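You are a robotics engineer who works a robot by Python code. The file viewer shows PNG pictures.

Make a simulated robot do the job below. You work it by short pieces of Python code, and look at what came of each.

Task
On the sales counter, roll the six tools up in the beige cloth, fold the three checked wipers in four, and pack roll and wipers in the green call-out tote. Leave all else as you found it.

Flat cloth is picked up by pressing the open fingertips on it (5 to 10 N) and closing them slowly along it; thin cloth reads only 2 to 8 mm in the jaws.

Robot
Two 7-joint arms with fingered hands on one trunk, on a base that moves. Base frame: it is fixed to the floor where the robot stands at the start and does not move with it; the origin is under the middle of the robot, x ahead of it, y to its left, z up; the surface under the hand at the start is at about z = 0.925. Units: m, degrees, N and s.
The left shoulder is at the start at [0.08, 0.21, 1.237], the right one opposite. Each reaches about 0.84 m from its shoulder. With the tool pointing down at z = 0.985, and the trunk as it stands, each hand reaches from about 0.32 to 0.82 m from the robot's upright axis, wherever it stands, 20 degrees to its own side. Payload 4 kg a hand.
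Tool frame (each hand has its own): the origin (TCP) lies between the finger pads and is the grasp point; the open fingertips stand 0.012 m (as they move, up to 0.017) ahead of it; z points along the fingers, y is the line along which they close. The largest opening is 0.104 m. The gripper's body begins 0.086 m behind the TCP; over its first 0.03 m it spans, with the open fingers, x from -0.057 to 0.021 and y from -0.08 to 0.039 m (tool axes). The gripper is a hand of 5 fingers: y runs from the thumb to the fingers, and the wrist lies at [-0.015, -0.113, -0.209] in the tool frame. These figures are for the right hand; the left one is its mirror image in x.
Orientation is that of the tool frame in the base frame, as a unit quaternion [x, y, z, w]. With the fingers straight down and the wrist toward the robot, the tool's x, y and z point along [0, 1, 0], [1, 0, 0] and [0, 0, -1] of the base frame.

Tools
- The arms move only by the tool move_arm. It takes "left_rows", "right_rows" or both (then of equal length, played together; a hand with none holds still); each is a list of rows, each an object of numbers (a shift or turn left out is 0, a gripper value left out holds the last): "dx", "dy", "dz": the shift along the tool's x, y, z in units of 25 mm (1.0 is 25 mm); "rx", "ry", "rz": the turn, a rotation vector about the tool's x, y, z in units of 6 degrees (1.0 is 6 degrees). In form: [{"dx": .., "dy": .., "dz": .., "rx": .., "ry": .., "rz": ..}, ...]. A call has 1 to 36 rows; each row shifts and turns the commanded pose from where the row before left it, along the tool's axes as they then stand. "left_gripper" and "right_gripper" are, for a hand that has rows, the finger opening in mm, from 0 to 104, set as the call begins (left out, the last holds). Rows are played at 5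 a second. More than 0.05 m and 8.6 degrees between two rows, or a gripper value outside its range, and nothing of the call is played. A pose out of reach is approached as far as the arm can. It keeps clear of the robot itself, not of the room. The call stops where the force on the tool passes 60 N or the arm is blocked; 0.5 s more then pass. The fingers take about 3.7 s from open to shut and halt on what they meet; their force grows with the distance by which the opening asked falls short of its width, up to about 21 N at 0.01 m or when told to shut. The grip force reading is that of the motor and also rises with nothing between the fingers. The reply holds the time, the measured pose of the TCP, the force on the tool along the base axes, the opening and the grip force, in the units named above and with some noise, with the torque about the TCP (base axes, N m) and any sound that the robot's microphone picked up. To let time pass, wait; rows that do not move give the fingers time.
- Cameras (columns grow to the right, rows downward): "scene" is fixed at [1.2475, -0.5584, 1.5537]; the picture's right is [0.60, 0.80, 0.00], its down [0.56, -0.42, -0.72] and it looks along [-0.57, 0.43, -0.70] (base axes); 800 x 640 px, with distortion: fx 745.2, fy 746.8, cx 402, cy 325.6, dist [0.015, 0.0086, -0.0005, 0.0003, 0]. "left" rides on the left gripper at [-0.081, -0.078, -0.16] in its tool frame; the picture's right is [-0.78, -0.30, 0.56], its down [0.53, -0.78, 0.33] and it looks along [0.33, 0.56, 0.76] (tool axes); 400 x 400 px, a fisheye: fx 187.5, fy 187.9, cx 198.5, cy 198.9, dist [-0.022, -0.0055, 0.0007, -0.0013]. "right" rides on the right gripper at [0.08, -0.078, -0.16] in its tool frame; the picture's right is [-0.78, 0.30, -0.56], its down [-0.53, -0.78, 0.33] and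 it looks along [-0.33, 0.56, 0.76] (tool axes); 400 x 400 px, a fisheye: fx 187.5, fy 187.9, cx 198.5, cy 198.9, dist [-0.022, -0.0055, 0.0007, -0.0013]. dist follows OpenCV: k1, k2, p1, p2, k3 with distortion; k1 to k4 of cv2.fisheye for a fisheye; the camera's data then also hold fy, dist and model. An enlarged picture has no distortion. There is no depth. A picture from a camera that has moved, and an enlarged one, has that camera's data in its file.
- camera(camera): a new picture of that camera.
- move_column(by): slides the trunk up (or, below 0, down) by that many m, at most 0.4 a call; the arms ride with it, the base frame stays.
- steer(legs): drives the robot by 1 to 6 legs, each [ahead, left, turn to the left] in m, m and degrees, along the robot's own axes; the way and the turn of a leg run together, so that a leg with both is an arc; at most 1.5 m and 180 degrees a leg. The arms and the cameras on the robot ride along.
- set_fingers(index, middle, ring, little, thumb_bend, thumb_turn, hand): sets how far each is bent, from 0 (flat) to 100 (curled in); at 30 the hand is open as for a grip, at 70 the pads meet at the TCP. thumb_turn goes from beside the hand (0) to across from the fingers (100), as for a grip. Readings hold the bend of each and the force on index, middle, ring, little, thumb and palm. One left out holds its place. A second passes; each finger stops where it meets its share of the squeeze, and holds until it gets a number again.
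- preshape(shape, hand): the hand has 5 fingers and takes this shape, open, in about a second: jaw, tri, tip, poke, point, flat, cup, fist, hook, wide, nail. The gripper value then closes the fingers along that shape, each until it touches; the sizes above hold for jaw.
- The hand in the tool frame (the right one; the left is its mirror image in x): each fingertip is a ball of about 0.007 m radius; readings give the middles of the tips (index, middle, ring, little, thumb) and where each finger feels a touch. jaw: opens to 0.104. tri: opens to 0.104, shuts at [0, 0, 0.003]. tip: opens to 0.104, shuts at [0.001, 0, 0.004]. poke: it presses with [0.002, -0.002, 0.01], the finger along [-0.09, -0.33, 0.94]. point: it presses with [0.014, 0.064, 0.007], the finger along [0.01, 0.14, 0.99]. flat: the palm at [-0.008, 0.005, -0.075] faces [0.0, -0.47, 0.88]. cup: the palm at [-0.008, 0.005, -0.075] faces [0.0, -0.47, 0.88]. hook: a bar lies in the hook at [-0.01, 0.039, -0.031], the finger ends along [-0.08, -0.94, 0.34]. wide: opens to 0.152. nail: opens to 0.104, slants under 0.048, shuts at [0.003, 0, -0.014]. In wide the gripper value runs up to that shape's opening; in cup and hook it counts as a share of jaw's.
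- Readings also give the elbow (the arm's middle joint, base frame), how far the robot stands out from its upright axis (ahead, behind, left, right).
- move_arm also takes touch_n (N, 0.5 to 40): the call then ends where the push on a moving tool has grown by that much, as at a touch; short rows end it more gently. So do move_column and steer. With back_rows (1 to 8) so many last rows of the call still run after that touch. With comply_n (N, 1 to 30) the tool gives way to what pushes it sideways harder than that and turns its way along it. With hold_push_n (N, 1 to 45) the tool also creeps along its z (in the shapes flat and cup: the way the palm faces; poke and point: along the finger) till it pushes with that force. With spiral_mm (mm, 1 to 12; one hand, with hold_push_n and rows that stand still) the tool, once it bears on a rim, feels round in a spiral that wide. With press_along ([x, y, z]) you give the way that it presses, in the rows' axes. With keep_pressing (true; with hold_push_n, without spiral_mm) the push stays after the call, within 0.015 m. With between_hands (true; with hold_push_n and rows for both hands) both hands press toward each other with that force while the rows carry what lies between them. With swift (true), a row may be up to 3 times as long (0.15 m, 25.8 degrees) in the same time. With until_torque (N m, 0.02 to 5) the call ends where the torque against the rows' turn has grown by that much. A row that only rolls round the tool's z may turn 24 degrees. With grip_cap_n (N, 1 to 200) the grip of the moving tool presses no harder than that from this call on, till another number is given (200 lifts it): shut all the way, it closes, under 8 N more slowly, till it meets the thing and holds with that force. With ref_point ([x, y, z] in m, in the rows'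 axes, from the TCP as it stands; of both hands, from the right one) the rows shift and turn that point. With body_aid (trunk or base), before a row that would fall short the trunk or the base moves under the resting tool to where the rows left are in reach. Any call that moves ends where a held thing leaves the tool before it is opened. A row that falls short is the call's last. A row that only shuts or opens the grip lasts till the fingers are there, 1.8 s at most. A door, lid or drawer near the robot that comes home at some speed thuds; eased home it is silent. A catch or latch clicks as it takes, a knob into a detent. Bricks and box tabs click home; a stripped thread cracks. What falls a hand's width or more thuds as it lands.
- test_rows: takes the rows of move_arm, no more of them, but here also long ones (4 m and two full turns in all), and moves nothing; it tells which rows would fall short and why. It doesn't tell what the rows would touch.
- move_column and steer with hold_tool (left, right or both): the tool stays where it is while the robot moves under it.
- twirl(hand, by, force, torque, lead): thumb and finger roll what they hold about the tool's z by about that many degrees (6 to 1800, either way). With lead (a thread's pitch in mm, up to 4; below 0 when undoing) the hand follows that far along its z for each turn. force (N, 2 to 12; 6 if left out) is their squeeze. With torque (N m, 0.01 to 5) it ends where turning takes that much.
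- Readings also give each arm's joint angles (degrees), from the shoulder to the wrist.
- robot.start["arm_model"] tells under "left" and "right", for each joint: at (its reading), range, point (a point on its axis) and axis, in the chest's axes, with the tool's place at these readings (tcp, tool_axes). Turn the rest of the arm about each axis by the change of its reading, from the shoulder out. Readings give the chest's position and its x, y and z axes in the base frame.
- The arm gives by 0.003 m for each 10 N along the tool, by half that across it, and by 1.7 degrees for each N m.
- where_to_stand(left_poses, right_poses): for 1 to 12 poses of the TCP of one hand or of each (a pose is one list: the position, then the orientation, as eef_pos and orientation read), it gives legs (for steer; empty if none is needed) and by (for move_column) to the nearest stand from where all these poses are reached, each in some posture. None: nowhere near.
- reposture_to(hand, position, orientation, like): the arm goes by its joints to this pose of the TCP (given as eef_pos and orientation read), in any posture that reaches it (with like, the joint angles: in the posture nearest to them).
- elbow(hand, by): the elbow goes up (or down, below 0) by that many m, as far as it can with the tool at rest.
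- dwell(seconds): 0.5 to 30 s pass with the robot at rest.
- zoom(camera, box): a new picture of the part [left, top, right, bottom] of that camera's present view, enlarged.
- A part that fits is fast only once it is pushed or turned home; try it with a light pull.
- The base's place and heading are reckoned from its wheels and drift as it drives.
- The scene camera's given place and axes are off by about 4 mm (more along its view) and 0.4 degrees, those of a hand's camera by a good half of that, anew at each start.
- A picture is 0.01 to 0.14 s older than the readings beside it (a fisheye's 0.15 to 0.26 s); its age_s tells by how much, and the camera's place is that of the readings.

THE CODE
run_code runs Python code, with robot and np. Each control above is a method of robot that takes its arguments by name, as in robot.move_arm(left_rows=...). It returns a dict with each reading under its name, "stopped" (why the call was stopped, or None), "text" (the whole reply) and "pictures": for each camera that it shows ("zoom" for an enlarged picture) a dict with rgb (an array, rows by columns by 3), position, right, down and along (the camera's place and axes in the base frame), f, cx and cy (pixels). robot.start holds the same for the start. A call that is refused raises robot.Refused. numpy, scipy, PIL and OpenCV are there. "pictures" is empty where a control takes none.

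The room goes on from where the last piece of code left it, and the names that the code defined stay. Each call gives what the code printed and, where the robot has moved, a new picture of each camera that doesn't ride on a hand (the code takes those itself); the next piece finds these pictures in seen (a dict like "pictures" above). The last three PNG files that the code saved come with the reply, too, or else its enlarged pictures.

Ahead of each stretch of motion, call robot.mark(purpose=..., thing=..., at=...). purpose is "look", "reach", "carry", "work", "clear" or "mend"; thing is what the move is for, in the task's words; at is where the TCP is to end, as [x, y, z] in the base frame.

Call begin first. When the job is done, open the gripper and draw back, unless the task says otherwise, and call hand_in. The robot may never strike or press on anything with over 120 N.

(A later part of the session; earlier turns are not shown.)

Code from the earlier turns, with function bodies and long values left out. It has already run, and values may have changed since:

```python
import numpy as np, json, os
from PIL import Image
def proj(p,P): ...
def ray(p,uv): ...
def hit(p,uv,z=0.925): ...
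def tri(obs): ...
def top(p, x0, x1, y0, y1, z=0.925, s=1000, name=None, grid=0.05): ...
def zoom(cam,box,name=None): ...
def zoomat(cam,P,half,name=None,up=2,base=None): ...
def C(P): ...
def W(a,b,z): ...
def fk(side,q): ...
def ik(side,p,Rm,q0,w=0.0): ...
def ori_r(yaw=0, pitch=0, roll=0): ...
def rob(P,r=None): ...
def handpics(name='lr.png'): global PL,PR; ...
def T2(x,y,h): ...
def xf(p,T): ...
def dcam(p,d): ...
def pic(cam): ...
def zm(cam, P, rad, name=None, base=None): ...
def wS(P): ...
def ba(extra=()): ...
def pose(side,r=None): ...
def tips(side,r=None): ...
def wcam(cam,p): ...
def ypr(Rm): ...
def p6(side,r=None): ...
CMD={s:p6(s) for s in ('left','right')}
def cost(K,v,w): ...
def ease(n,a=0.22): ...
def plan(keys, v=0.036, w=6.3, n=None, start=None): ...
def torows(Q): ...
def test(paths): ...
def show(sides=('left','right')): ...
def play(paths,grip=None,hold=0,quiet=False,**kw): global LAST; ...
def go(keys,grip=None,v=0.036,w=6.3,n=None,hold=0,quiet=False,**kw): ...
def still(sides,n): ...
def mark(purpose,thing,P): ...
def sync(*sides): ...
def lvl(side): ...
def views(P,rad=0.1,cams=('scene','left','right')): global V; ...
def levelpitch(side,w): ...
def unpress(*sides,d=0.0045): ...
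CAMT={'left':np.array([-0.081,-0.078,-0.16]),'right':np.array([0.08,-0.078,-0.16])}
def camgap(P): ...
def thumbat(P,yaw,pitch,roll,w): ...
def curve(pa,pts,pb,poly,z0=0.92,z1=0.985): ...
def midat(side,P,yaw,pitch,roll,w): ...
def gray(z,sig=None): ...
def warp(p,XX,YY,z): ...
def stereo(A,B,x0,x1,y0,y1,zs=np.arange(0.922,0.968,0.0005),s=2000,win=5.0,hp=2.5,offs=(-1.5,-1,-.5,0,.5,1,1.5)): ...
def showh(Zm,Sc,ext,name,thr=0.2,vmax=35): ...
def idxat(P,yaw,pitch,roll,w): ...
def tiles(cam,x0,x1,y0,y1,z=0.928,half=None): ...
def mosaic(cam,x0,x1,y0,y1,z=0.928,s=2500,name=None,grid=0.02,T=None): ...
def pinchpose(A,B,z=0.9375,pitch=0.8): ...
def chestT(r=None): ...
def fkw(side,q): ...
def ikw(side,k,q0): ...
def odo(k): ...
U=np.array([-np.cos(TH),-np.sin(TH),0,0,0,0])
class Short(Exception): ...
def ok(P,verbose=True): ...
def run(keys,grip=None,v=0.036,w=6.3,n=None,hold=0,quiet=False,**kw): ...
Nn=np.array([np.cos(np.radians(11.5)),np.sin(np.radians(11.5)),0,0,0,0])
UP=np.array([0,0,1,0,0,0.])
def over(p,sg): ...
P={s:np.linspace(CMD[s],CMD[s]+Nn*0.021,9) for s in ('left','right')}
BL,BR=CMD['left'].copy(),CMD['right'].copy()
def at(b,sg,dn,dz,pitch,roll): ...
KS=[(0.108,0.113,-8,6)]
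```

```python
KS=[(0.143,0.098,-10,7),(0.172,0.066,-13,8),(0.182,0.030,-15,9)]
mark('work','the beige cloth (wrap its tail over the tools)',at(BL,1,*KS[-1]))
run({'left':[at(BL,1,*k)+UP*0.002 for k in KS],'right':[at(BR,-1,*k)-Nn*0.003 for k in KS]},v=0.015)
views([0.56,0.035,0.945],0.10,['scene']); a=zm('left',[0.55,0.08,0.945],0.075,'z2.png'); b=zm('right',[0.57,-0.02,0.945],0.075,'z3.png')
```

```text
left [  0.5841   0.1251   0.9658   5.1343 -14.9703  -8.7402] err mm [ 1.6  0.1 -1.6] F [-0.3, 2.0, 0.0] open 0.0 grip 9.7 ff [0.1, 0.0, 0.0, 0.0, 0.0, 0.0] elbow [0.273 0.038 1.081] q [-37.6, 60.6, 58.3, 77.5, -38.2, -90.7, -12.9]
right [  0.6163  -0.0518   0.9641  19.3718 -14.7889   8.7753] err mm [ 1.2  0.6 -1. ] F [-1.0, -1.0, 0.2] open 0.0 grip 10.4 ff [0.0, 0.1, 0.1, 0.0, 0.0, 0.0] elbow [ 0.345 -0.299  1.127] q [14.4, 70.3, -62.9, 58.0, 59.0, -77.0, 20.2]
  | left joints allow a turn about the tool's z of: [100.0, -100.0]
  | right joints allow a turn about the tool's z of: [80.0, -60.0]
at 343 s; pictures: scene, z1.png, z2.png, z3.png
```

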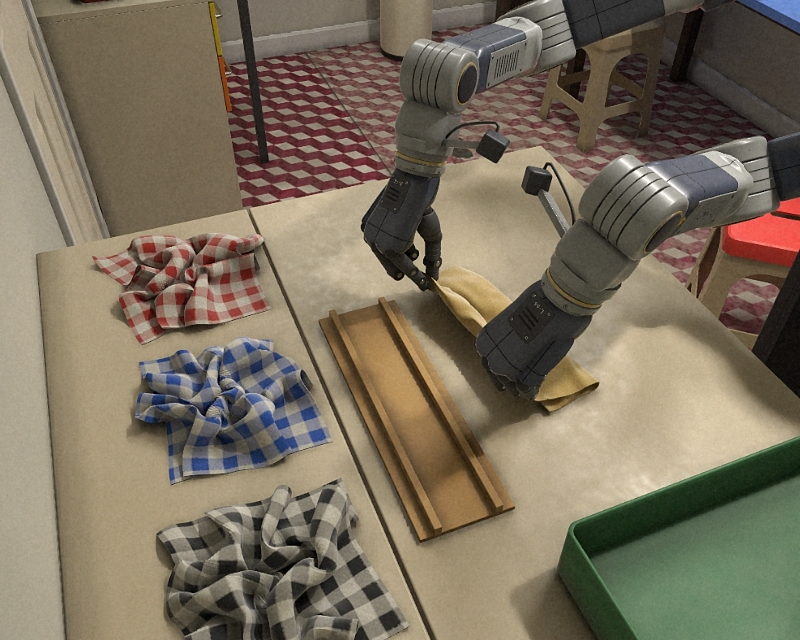

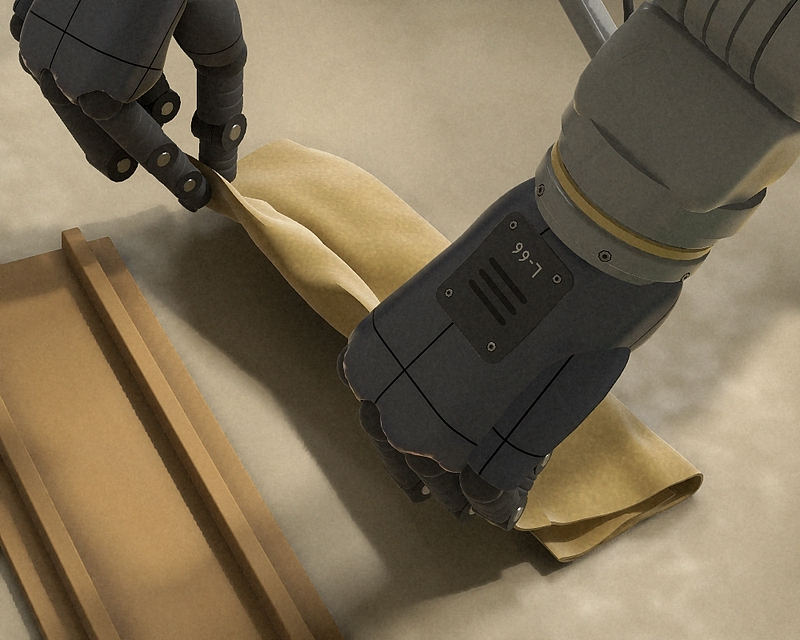

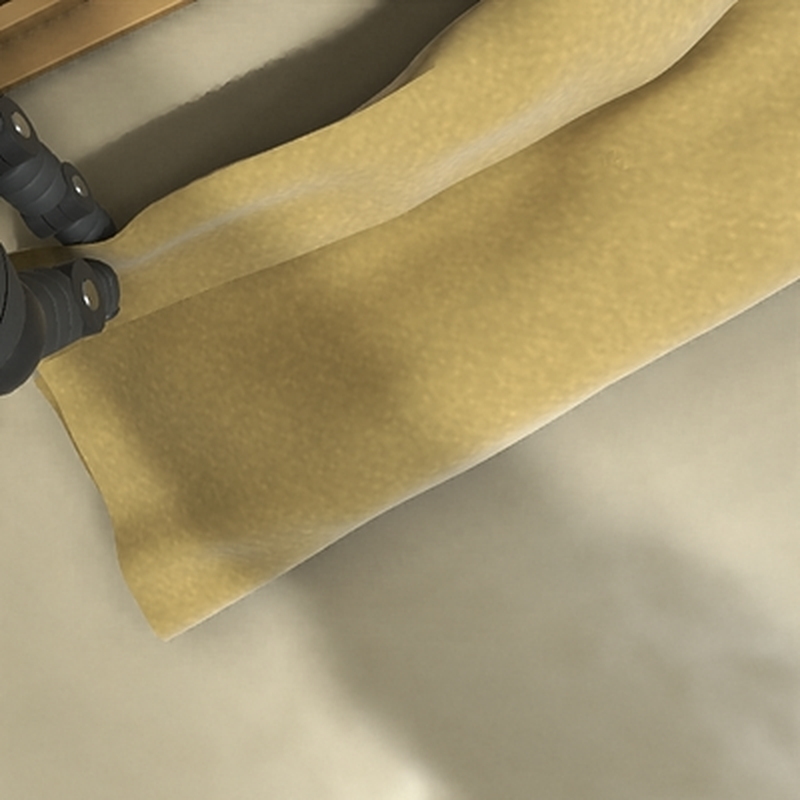

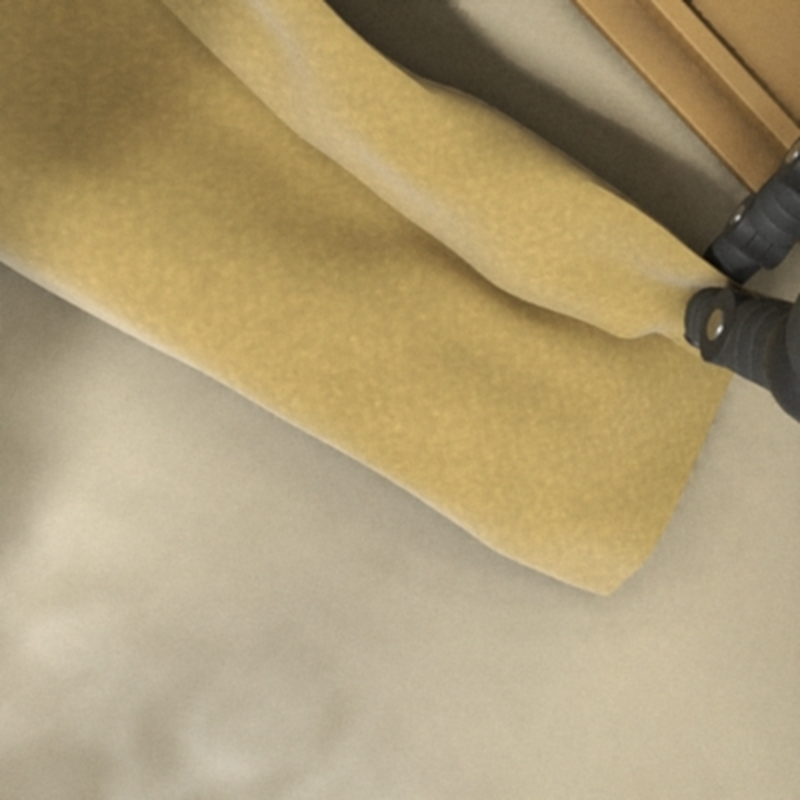

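```python
run({'left':[at(BL,1,0.184,0.014,-12,8)],'right':[at(BR,-1,0.180,0.014,-12,8)]},n=3,quiet=True)
mark('clear','the roll',CMD['left']+UP*0.06)
play(still(['left','right'],3),grip={'left':24,'right':24},quiet=True)
run({'left':[CMD['left']+UP*0.03,[0.575,0.165,1.02,-12,-3,0]],'right':[CMD['right']+UP*0.03,[0.60,-0.10,1.02,30,-3,0]]})
views([0.57,0.035,0.94],0.105,['scene']); a=zm('left',[0.56,0.07,0.94],0.075,'z2.png'); b=zm('right',[0.57,-0.01,0.94],0.075,'z3.png')
```

```text
left [  0.5776   0.1656   1.0186 -12.2189  -2.9747   0.103 ] err mm [ 2.6  0.6 -1.4] F [-1.0, 2.1, 1.0] open 0.0249 grip 0.1 ff [0.0, 0.0, 0.1, 0.0, 0.0, 0.0] elbow [0.275 0.048 1.073] q [-35.5, 59.1, 53.9, 89.9, -29.6, -94.6, -38.6]
right [ 0.6008 -0.0995  1.0193 30.036  -3.1728 -0.3934] err mm [ 0.8  0.5 -0.7] F [0.1, 0.1, -0.7] open 0.0242 grip 0.0 ff [0.0, 0.0, 0.0, 0.0, 0.1, 0.1] elbow [ 0.317 -0.361  1.13 ] q [28.2, 70.6, -64.7, 78.6, 57.6, -76.0, 11.1]
  | left joints allow a turn about the tool's z of: [110.0, -130.0]
  | right joints allow a turn about the tool's z of: [130.0, -90.0]
at 351 s; pictures: scene, z1.png, z2.png, z3.png
```

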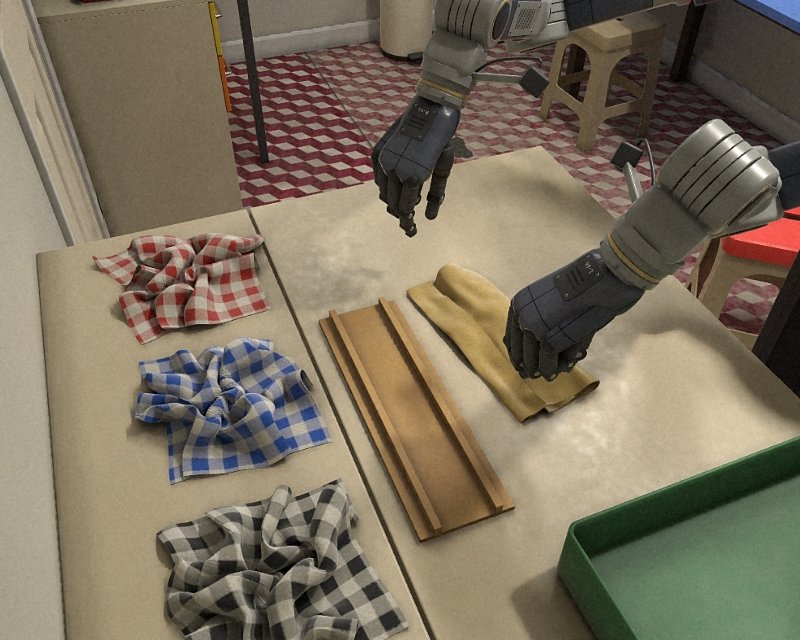

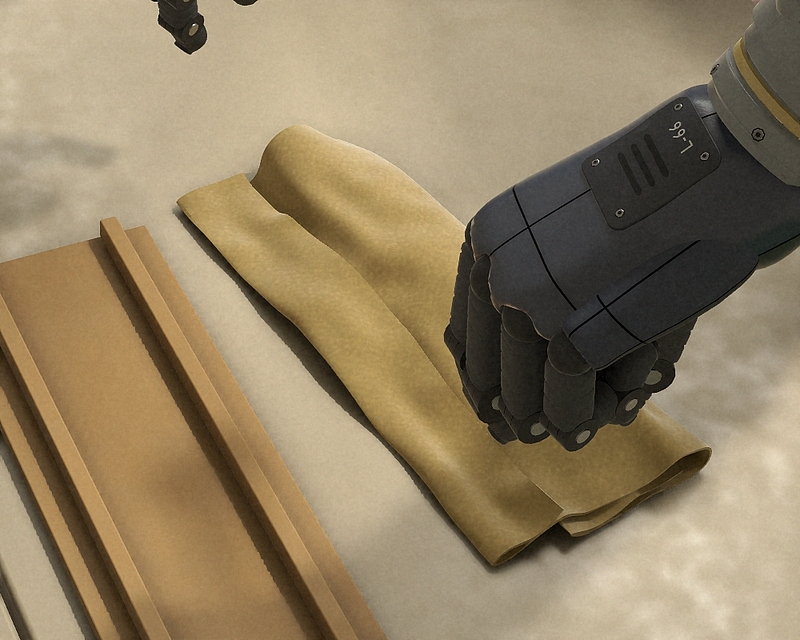

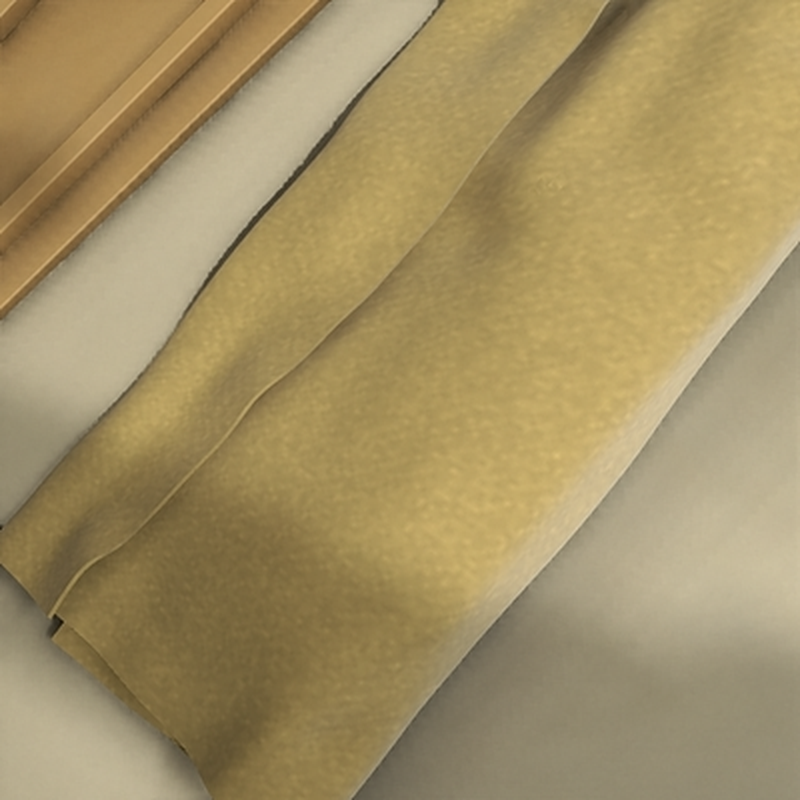

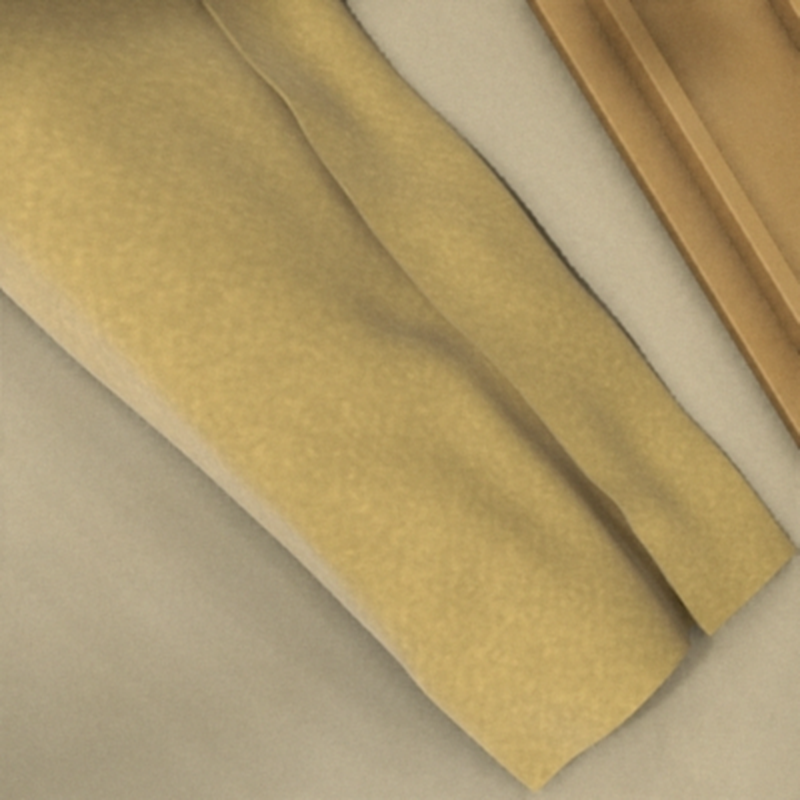

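```python
sync('left','right')
a=zm('left',[0.56,0.035,0.94],0.085); b=zm('right',[0.56,0.035,0.94],0.085)
Zm,Sc,ext=stereo(a,b,0.48,0.64,-0.06,0.13,zs=np.arange(0.922,0.968,0.0005),offs=(-2,-1,-0.5,0,0.5,1,2),win=4)
showh(Zm,Sc,ext,'z1.png',vmax=38)
mosaic('left',0.46,0.66,-0.12,0.19,name='z2.png',s=3000,z=0.931); E=zm('scene',[0.535,0.165,0.935],0.045,'z3.png')
```

```text
offset 0 score 0.42616203
at 351 s; pictures: z1.png, z2.png, z3.png
```

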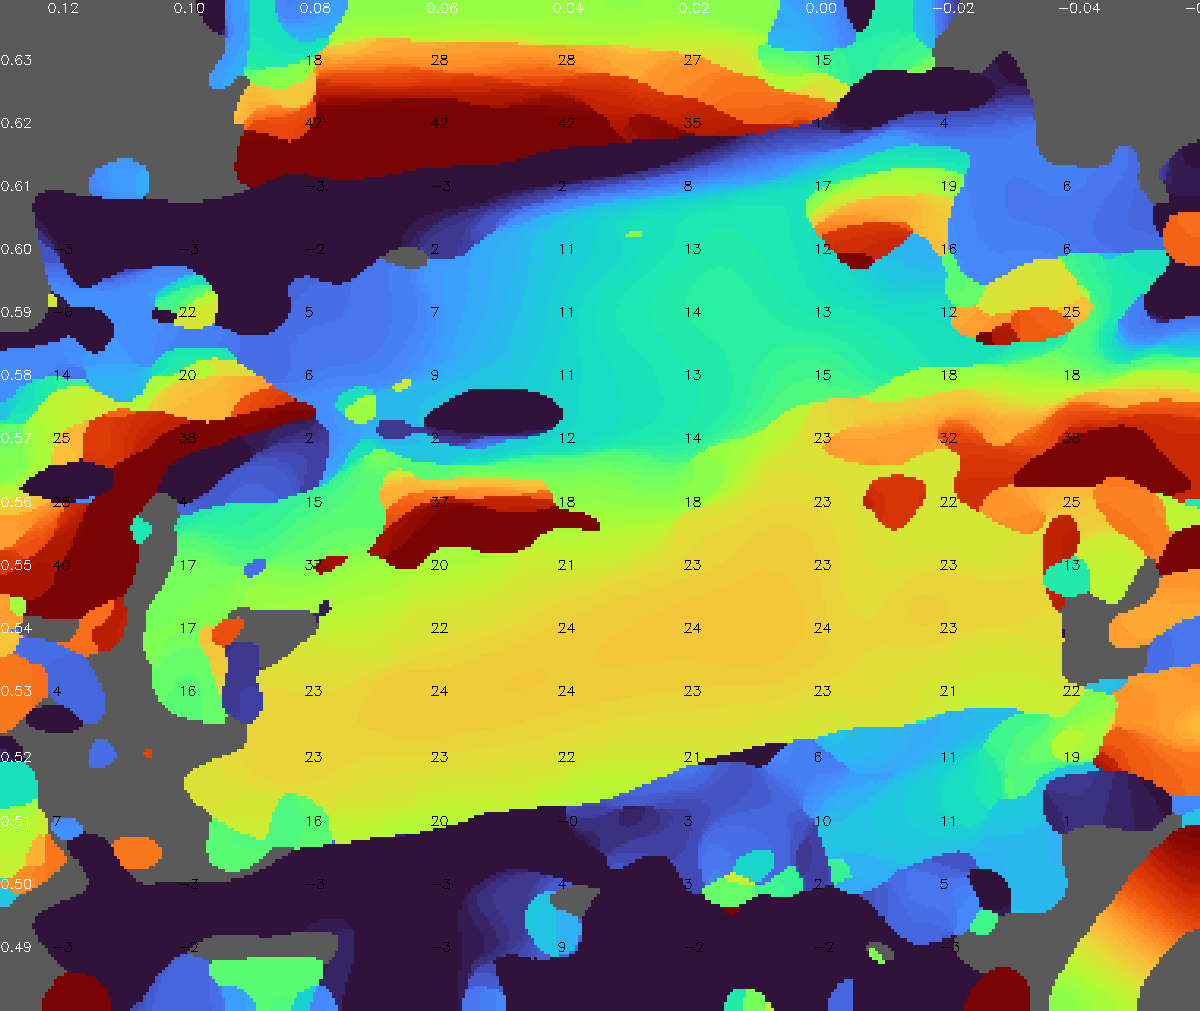

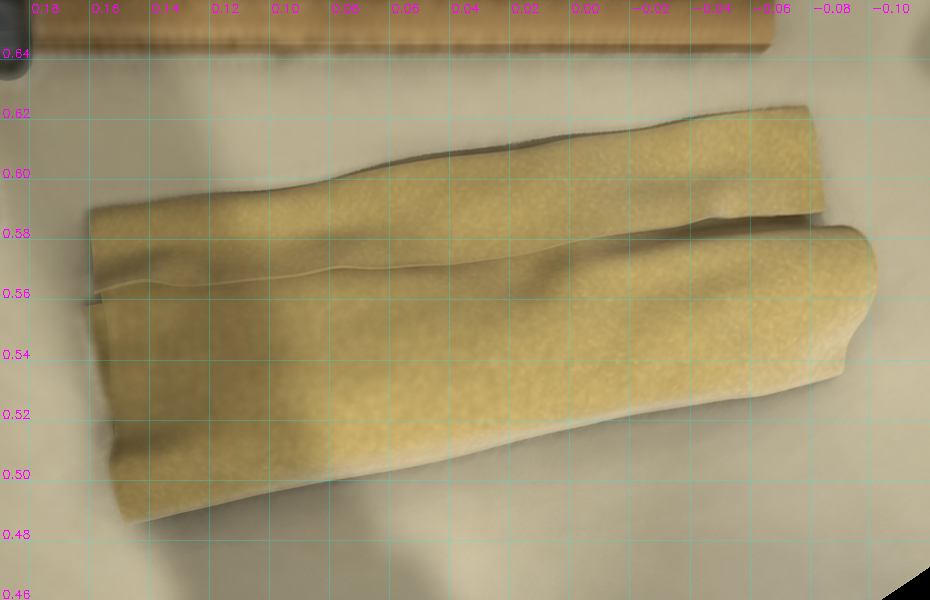

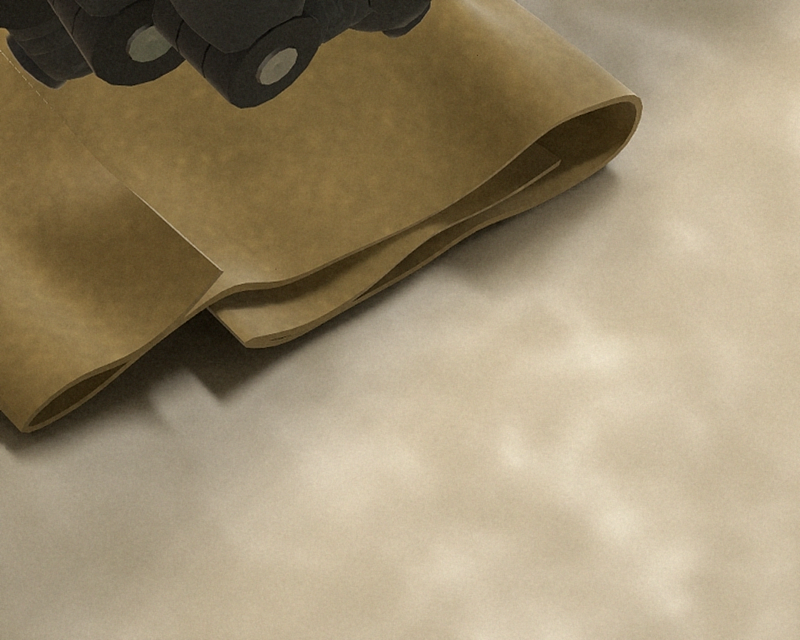

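```python
mark('reach','the roll',[0.58,-0.05,0.99])
LAST=robot.preshape(shape='flat',hand='right'); show(['right'])
print(LAST['right_fingertips']); print([l for l in LAST['text'].split('\n') if l.startswith('right')])
views([0.62,-0.09,1.07],0.11,['scene','left'])
```

```text
right [ 0.6009 -0.0992  1.0193 29.9255 -3.2717 -0.268 ] err mm [0.1 0.3 0. ] F [0.0, 1.0, -0.4] open 0.0959 grip 0.1 ff [0.1, 0.1, 0.0, 0.0, 0.0, 0.0] elbow [ 0.318 -0.361  1.13 ] q [28.1, 70.7, -64.7, 78.5, 57.7, -76.1, 11.1]
[[0.0102, 0.0906, -0.0196], [-0.0117, 0.0992, -0.0117], [-0.0334, 0.0917, -0.0177], [-0.0572, 0.0644, -0.0276], [0.0458, 0.0536, -0.0469]]
['right_eef_pos: [0.7018, -0.0859, 1.0193]', 'right_orientation: [0.991, 0.129, -0.006, -0.028]', 'right_contact_force: [0.0, 1.0, -0.4]', 'right_moment: [-0.05, -0.05, 0.03]', 'right_opening: 0.0959', 'right_gripper_force: 0.1', 'right_shape: flat', 'right_bend: [5.0, 5.0, 6.0, 17.0, 34.0, 15.0]', 'right_finger forces: [0.1, 0.1, 0.0, 0.0, 0.0, 0.0]', 'right_fingertips: [[0.0102, 0.0906, -0.0196], [-0.0117, 0.0992, -0.0117], [-0.0334, 0.0917, -0.0177], [-0.0572, 0.0644, -0.0276], [0.0458, 0.0536, -0.0469]]', 'right_joint angles: [28.1, 70.7, -64.7, 78.5, 57.7, -76.1, 11.1]', 'right_elbow: [0.523, 0.255, 1.13]']
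at 352 s; pictures: scene, z1.png, z2.png
```

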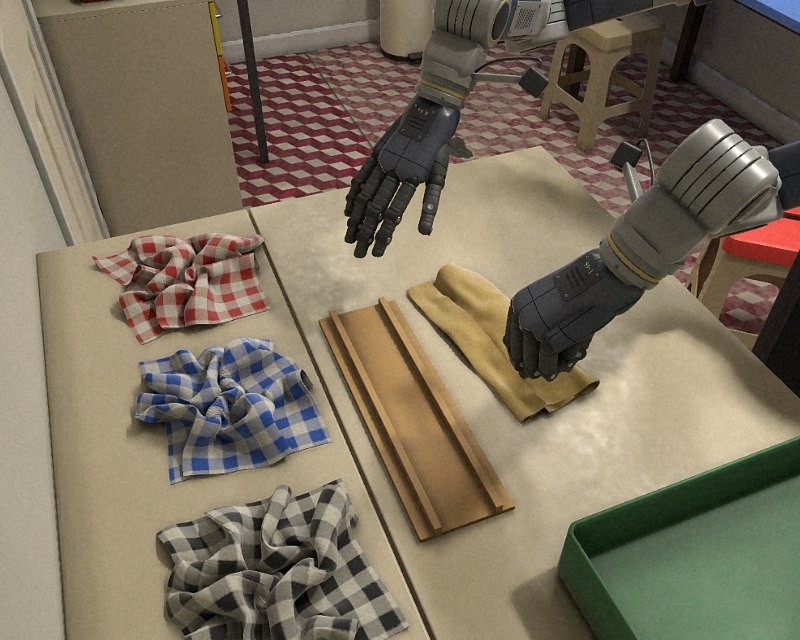

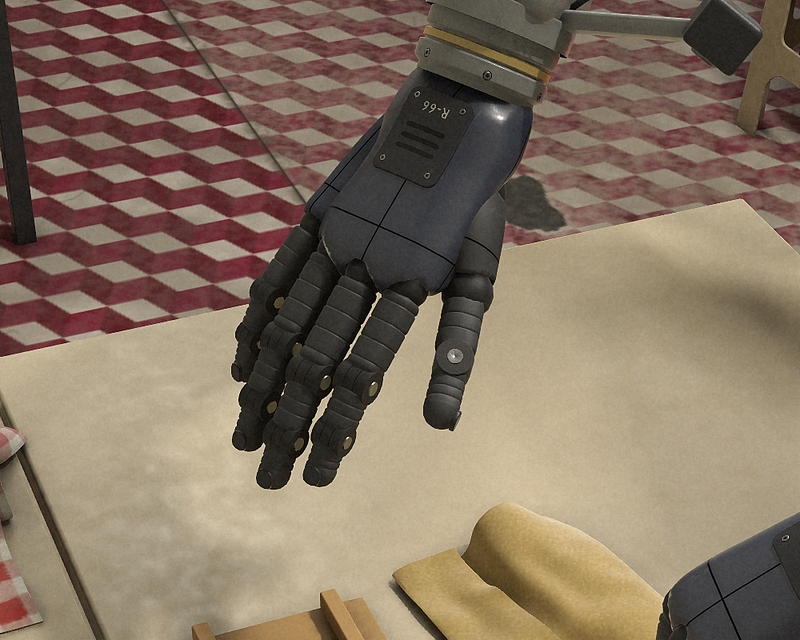

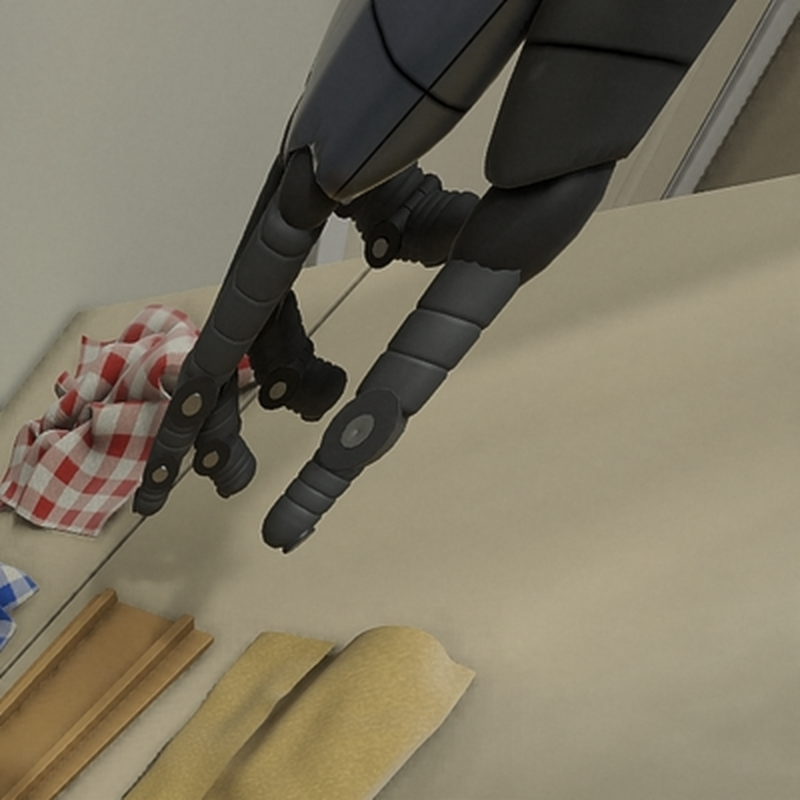

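```python
import inspect, time
p=pic('scene'); Image.fromarray(p['rgb']).save('s.png')
mosaic('scene',0.40,0.72,-0.16,0.22,z=0.935,s=2500,name='m.png')
z=zm('scene',(0.56,0.03,0.94),0.14,'z1.png')
```

```text
at 352 s; pictures: s.png, m.png, z1.png
```

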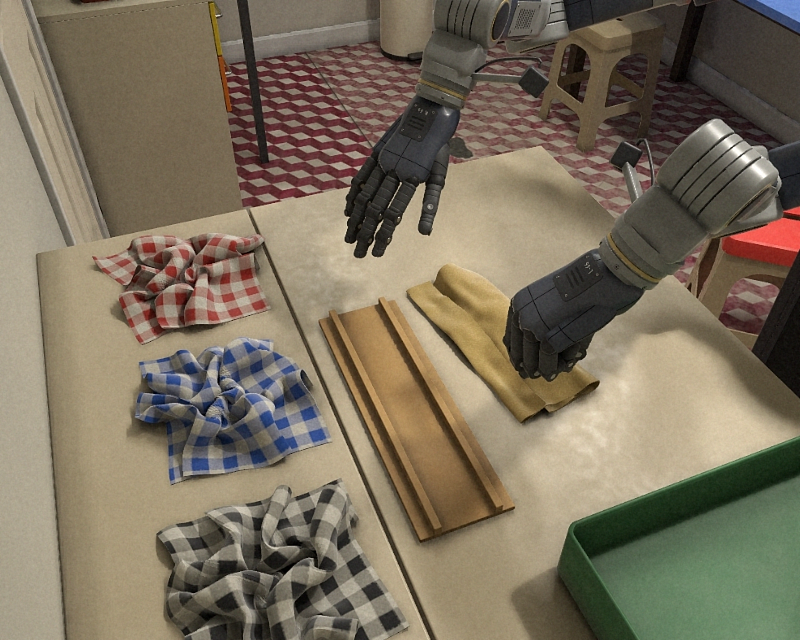

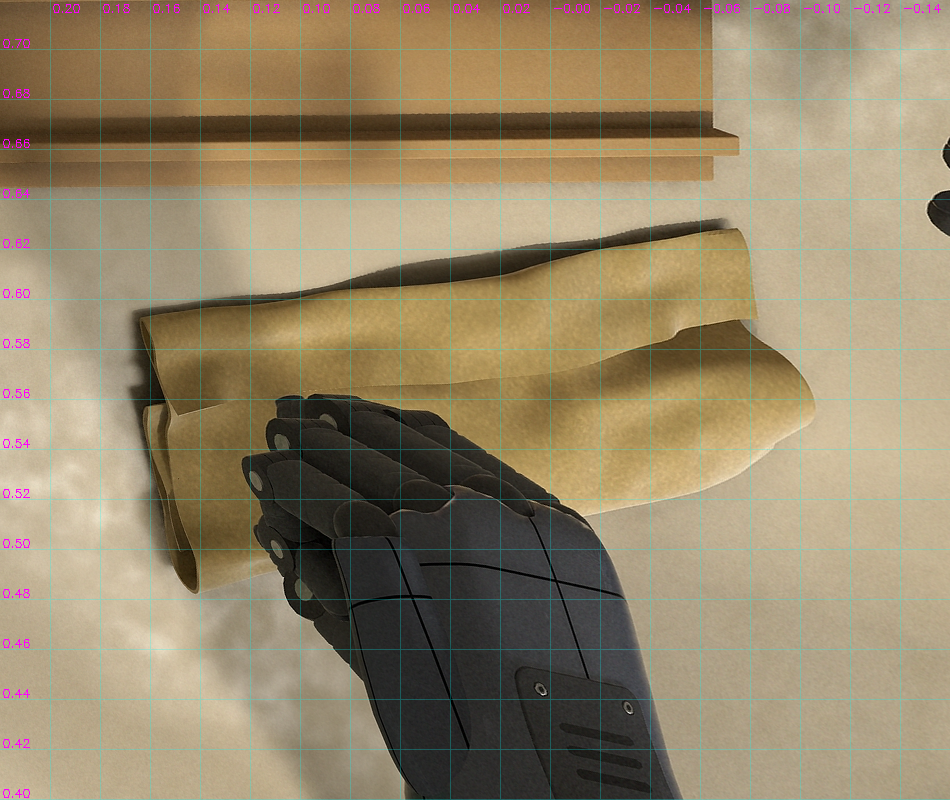

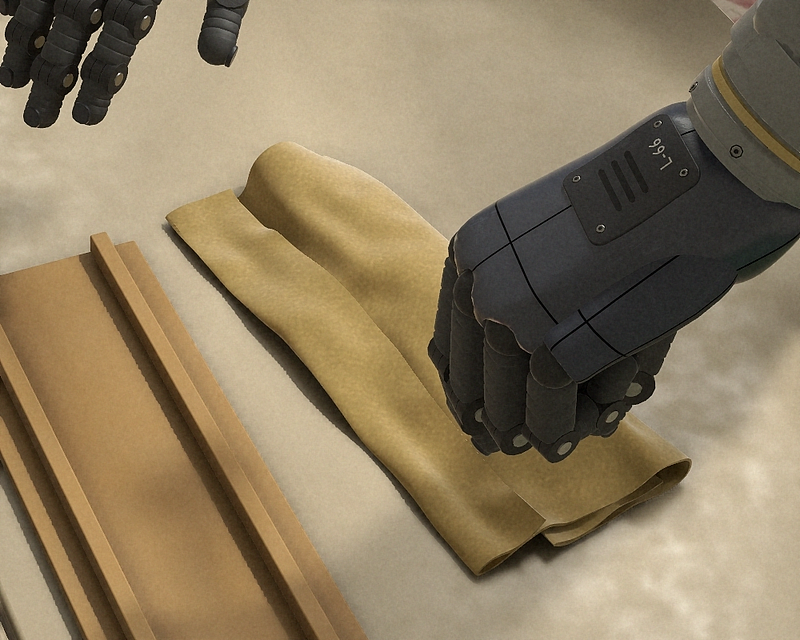

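```python
print({k:v for k,v in LAST.items() if k.startswith('right_')})
views((0.55,0.03,0.94),0.08)
```

```text
{'right_eef_pos': [0.7018, -0.0859, 1.0193], 'right_orientation': [0.991, 0.129, -0.006, -0.028], 'right_contact_force': [0.0, 1.0, -0.4], 'right_moment': [-0.05, -0.05, 0.03], 'right_opening': 0.0959, 'right_gripper_force': 0.1, 'right_shape': 'flat', 'right_bend': [5.0, 5.0, 6.0, 17.0, 34.0, 15.0], 'right_finger forces': [0.1, 0.1, 0.0, 0.0, 0.0, 0.0], 'right_fingertips': [[0.0102, 0.0906, -0.0196], [-0.0117, 0.0992, -0.0117], [-0.0334, 0.0917, -0.0177], [-0.0572, 0.0644, -0.0276], [0.0458, 0.0536, -0.0469]], 'right_joint angles': [28.1, 70.7, -64.7, 78.5, 57.7, -76.1, 11.1], 'right_elbow': [0.523, 0.255, 1.13]}
at 352 s; pictures: z1.png, z2.png, z3.png
```

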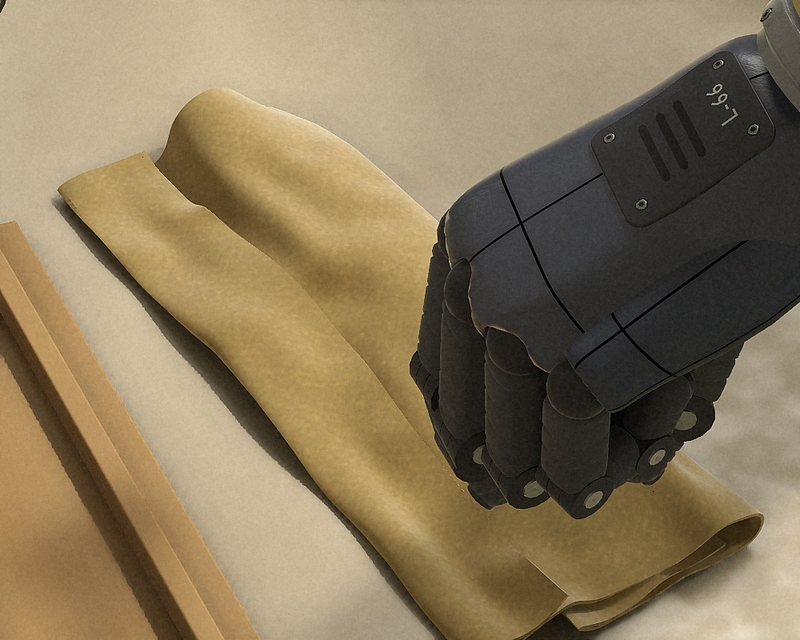

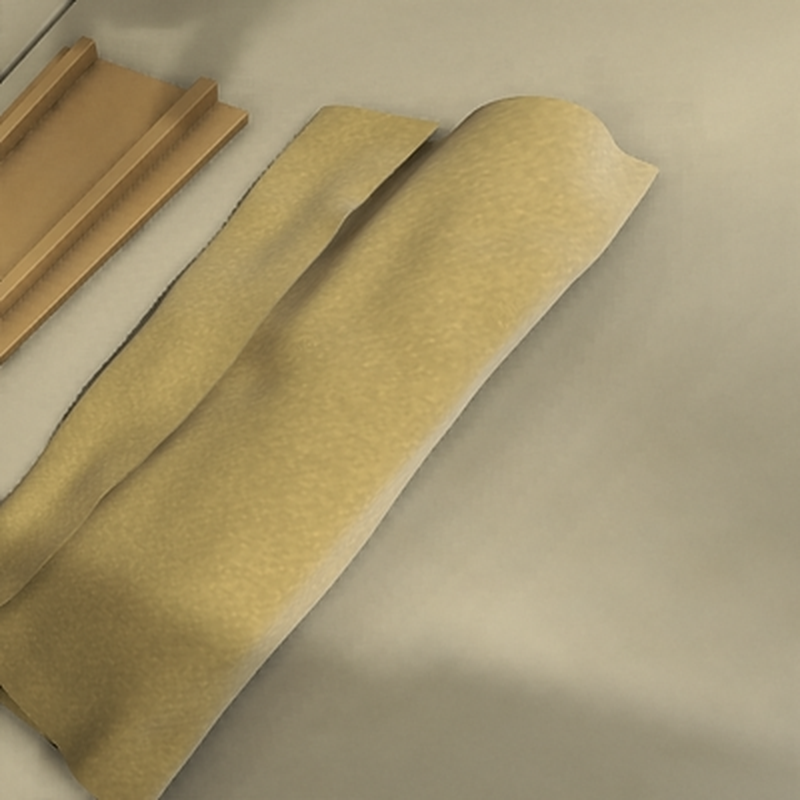

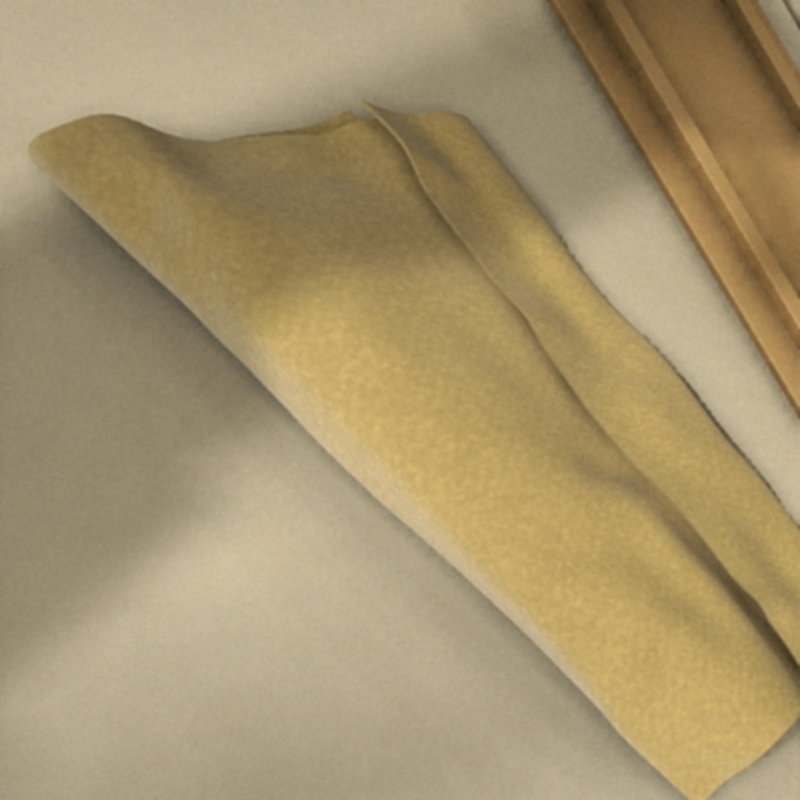

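```python
FT=np.array(LAST['right_fingertips'])
def flatat(P,yaw,pitch,roll,side='right',k=1):
    t=FT[k].copy()
    if side=='left': t[0]*=-1
    return np.r_[np.array(P)-ori_r(yaw,pitch,roll)@t,yaw,pitch,roll]
print(U,Nn)
for pit in (28,33):
    k0=flatat((0.552,0.075,0.962),101.5,pit,0); k1=k0.copy(); k1[:3]+=U*0.17; k1[2]-=0.012
    Rm=ori_r(*k0[3:])
    print(pit,k0, 'tips',np.round(k0[:3]+FT@Rm.T,3),'palm',k0[:3]+Rm@[-0.008,0.005,-0.075],'wrist',k0[:3]+Rm@[-0.015,-0.113,-0.209],'cam',k0[:3]+Rm@CAMT['right'])
    kh=k0.copy(); kh[2]+=0.03; kh[3]-=8; kh[4]-=4
    P=plan({'right':[kh,k0,k1]}); print(ok(P))
    q=np.array(LAST['right_joint angles'])
    for k in (kh,k0,k1):
        q=ikw('right',k,q); print(q)
        q=q[0] if isinstance(q,tuple) else q
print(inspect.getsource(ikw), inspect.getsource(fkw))
print([j['range'] for j in robot.start['arm_model']['right']['joints']] if 'joints' in robot.start['arm_model']['right'] else robot.start['arm_model']['right'])
```

```text
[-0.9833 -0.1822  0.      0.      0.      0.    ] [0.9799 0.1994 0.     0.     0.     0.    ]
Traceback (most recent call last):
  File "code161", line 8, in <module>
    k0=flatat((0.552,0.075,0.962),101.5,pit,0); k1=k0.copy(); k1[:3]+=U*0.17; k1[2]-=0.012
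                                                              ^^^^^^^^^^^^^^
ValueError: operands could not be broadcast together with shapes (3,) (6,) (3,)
at 352 s; pictures: none, as the robot has not moved
```

```python
for pit in (28,33):
    k0=flatat((0.552,0.075,0.962),101.5,pit,0); k1=k0+U*0.17; k1[2]-=0.012
    Rm=ori_r(*k0[3:])
    print(pit,k0, 'tips',np.round(k0[:3]+FT@Rm.T,3),'palm',k0[:3]+Rm@[-0.008,0.005,-0.075],'wrist',k0[:3]+Rm@[-0.015,-0.113,-0.209],'cam',k0[:3]+Rm@CAMT['right'])
    kh=k0.copy(); kh[2]+=0.03; kh[3]-=8; kh[4]-=4
    P=plan({'right':[kh,k0,k1]}); print(ok(P))
    q=np.array(LAST['right_joint angles'])
    for k in (kh,k0,k1):
        q=ikw('right',k,q); print(q)
        q=q[0] if isinstance(q,tuple) else q
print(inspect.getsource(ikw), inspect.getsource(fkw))
print(robot.start['arm_model']['right'])
```

```text
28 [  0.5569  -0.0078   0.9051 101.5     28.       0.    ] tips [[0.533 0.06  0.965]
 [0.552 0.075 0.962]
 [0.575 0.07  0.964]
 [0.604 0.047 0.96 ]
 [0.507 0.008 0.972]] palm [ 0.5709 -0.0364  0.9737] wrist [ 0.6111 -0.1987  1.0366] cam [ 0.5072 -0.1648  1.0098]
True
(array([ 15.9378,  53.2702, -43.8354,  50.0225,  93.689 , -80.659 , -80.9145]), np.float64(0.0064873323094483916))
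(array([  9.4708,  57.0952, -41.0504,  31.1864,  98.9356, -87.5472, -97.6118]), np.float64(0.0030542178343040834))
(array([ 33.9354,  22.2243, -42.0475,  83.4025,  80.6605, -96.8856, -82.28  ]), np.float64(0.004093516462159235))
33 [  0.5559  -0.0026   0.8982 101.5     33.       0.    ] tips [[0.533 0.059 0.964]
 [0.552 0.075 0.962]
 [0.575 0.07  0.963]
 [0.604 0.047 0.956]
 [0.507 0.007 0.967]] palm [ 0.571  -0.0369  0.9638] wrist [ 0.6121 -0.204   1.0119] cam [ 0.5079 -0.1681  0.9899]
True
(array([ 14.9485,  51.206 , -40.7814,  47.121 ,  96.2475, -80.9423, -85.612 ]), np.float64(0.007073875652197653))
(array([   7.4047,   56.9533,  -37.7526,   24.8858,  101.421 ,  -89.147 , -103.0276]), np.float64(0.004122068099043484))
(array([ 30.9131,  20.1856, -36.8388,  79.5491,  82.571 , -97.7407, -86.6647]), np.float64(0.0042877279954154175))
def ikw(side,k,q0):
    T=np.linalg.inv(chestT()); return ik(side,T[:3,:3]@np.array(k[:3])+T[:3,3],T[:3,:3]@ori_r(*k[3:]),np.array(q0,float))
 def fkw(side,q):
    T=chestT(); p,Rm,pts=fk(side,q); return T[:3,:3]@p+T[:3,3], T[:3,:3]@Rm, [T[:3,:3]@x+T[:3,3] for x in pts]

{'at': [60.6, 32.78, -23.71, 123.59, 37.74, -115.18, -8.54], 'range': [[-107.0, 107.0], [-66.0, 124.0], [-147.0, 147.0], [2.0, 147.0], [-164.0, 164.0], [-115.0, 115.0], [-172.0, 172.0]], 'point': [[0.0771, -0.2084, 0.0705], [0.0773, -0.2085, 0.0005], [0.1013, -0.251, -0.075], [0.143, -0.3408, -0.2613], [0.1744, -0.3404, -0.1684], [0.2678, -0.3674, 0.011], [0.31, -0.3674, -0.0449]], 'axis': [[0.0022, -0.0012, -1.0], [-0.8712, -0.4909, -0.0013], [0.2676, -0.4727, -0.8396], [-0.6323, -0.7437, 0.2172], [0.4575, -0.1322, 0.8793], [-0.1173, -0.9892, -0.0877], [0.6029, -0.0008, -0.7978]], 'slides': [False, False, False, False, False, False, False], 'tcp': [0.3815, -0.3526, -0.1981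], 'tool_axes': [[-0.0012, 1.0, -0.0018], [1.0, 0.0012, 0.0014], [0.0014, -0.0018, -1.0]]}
at 352 s; pictures: scene
```

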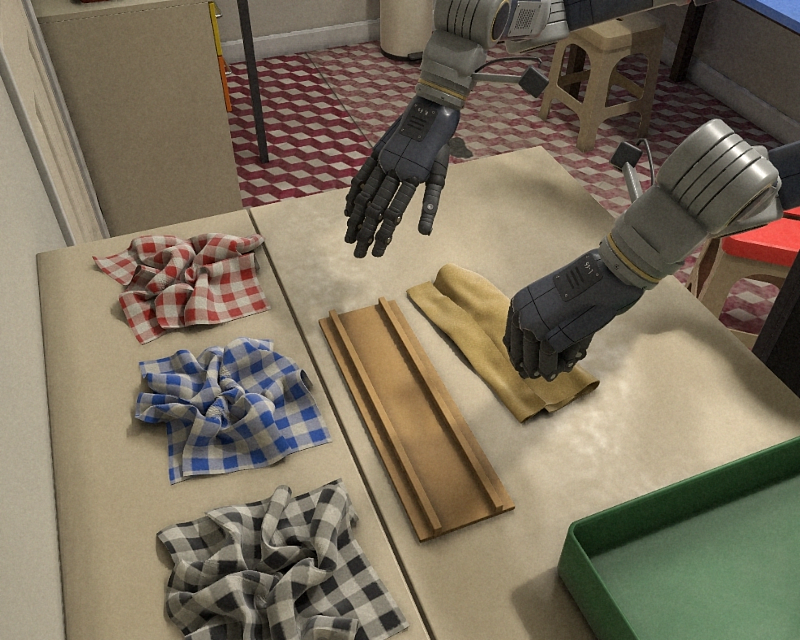

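```python
k0=flatat((0.553,0.060,0.965),101.5,28,0)
km=np.array([0.585,-0.055,0.985,62,10,0]); kh=k0+np.array([0.003,-0.008,0.025,-8,-3,0])
P=plan({'right':[km,kh,k0],'left':[(0.54,0.27,1.045,-3,3,0),(0.46,0.40,1.06,8,10,0),(0.44,0.43,1.06,10,12,0)]})
print(len(P['right']),camgap(P).min(), ok(P))
print([round(float((k[:3]+FT@ori_r(*k[3:]).T)[:,2].min()),3) for k in P['right']])
mark('reach','beige cloth roll',k0)
play(P)
print(tips('right'))
```

```text
17 0.165 True
[1.026, 1.025, 1.025, 1.024, 1.022, 1.02, 1.017, 1.014, 1.012, 1.009, 1.005, 1.001, 0.995, 0.987, 0.977, 0.967, 0.963]
right [  0.5582  -0.0228   0.9083 101.3329  28.2486   0.0289] err mm [0.3 0.  0.2] F [-0.3, 0.9, 0.9] open 0.0 grip 0.1 ff [0.0, 0.1, 0.0, 0.0, 0.0, 0.0] elbow [ 0.318 -0.287  1.07 ] q [13.8, 58.7, -51.0, 32.7, 107.7, -86.4, -97.9]
left [ 0.4392  0.4303  1.0605 10.1534 11.6069 -0.0733] err mm [-0.8  0.3  0.5] F [-1.2, 1.0, 0.8] open 0.0249 grip 0.1 ff [0.0, 0.0, 0.0, 0.0, 0.0, 0.0] elbow [0.334 0.172 1.079] q [-3.9, 59.8, 66.0, 114.5, -15.8, -108.8, -63.5]
  | left joints allow a turn about the tool's z of: [10.0, -230.0]
  | right joints allow a turn about the tool's z of: [230.0, -20.0]
[[ 0.5326  0.0475  0.9762]
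 [ 0.5525  0.0616  0.9762]
 [ 0.5754  0.0566  0.9766]
 [ 0.6028  0.0371  0.9777]
 [ 0.5125 -0.0037  0.9766]]
at 356 s; pictures: scene
```

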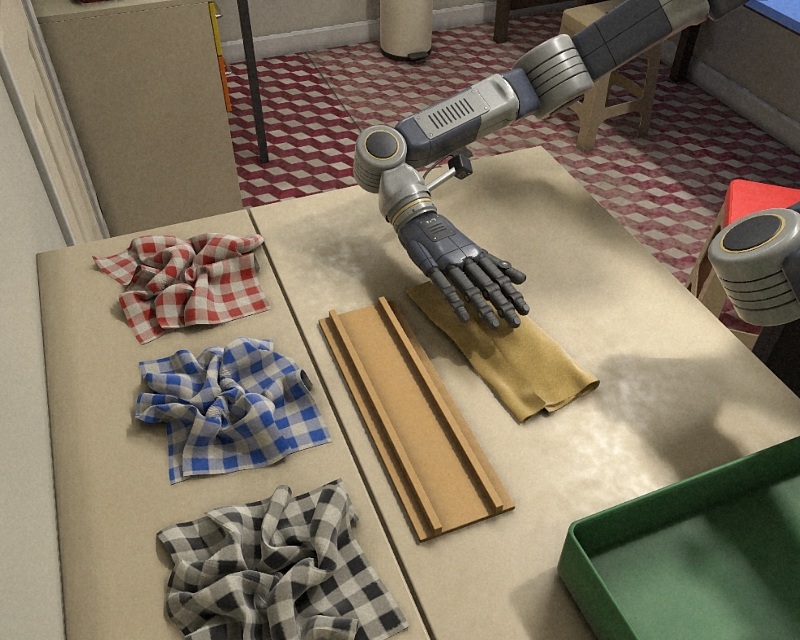

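```python
FT=np.array(LAST['right_fingertips']); print(FT, LAST['right_bend'])
k=CMD['right'].copy(); k[2]-=0.019
mark('work','roll the tools up in the beige cloth',k+U*0.16)
run({'right':[k]},n=4)
print(tips('right')[:,2])
play(still(['right'],4),hold_push_n=3); print(tips('right')[:,2])
zm('scene',(0.53,0.05,0.94),0.13,'z1.png'); zm('right',(0.53,0.03,0.94),0.08,'z2.png')
```

```text
[[ 0.0113  0.0973 -0.0248]
 [-0.011   0.106  -0.0201]
 [-0.0324  0.0979 -0.0249]
 [-0.0555  0.0768 -0.0375]
 [ 0.0411  0.0567 -0.047 ]] [0.0, 0.0, 0.0, 0.0, 70.0, 0.0]
right [  0.5577  -0.0228   0.8888 101.3546  28.3297  -0.0574] err mm [-0.2 -0.  -0.3] F [0.3, -0.5, 0.7] open 0.0 grip 0.0 ff [0.1, 0.1, 0.0, 0.1, 0.0, 0.0] elbow [ 0.318 -0.28   1.067] q [12.3, 58.0, -50.4, 28.9, 107.4, -86.2, -101.4]
  | right joints allow a turn about the tool's z of: [230.0, -10.0]
[0.9568 0.9568 0.9572 0.9583 0.957 ]
right [  0.5584  -0.0227   0.8853 101.2391  28.4247   0.0581] err mm [ 0.5  0.1 -3.8] F [0.3, 0.6, 1.9] open 0.0 grip 0.1 ff [0.1, 0.0, 0.0, 0.0, 0.0, 0.0] elbow [ 0.32  -0.277  1.068] q [11.6, 58.2, -50.2, 27.4, 107.5, -86.3, -102.3]
  | right joints allow a turn about the tool's z of: [230.0, -10.0]
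[0.9534 0.9534 0.9538 0.9548 0.9537]
at 359 s; pictures: scene, z1.png, z2.png
```

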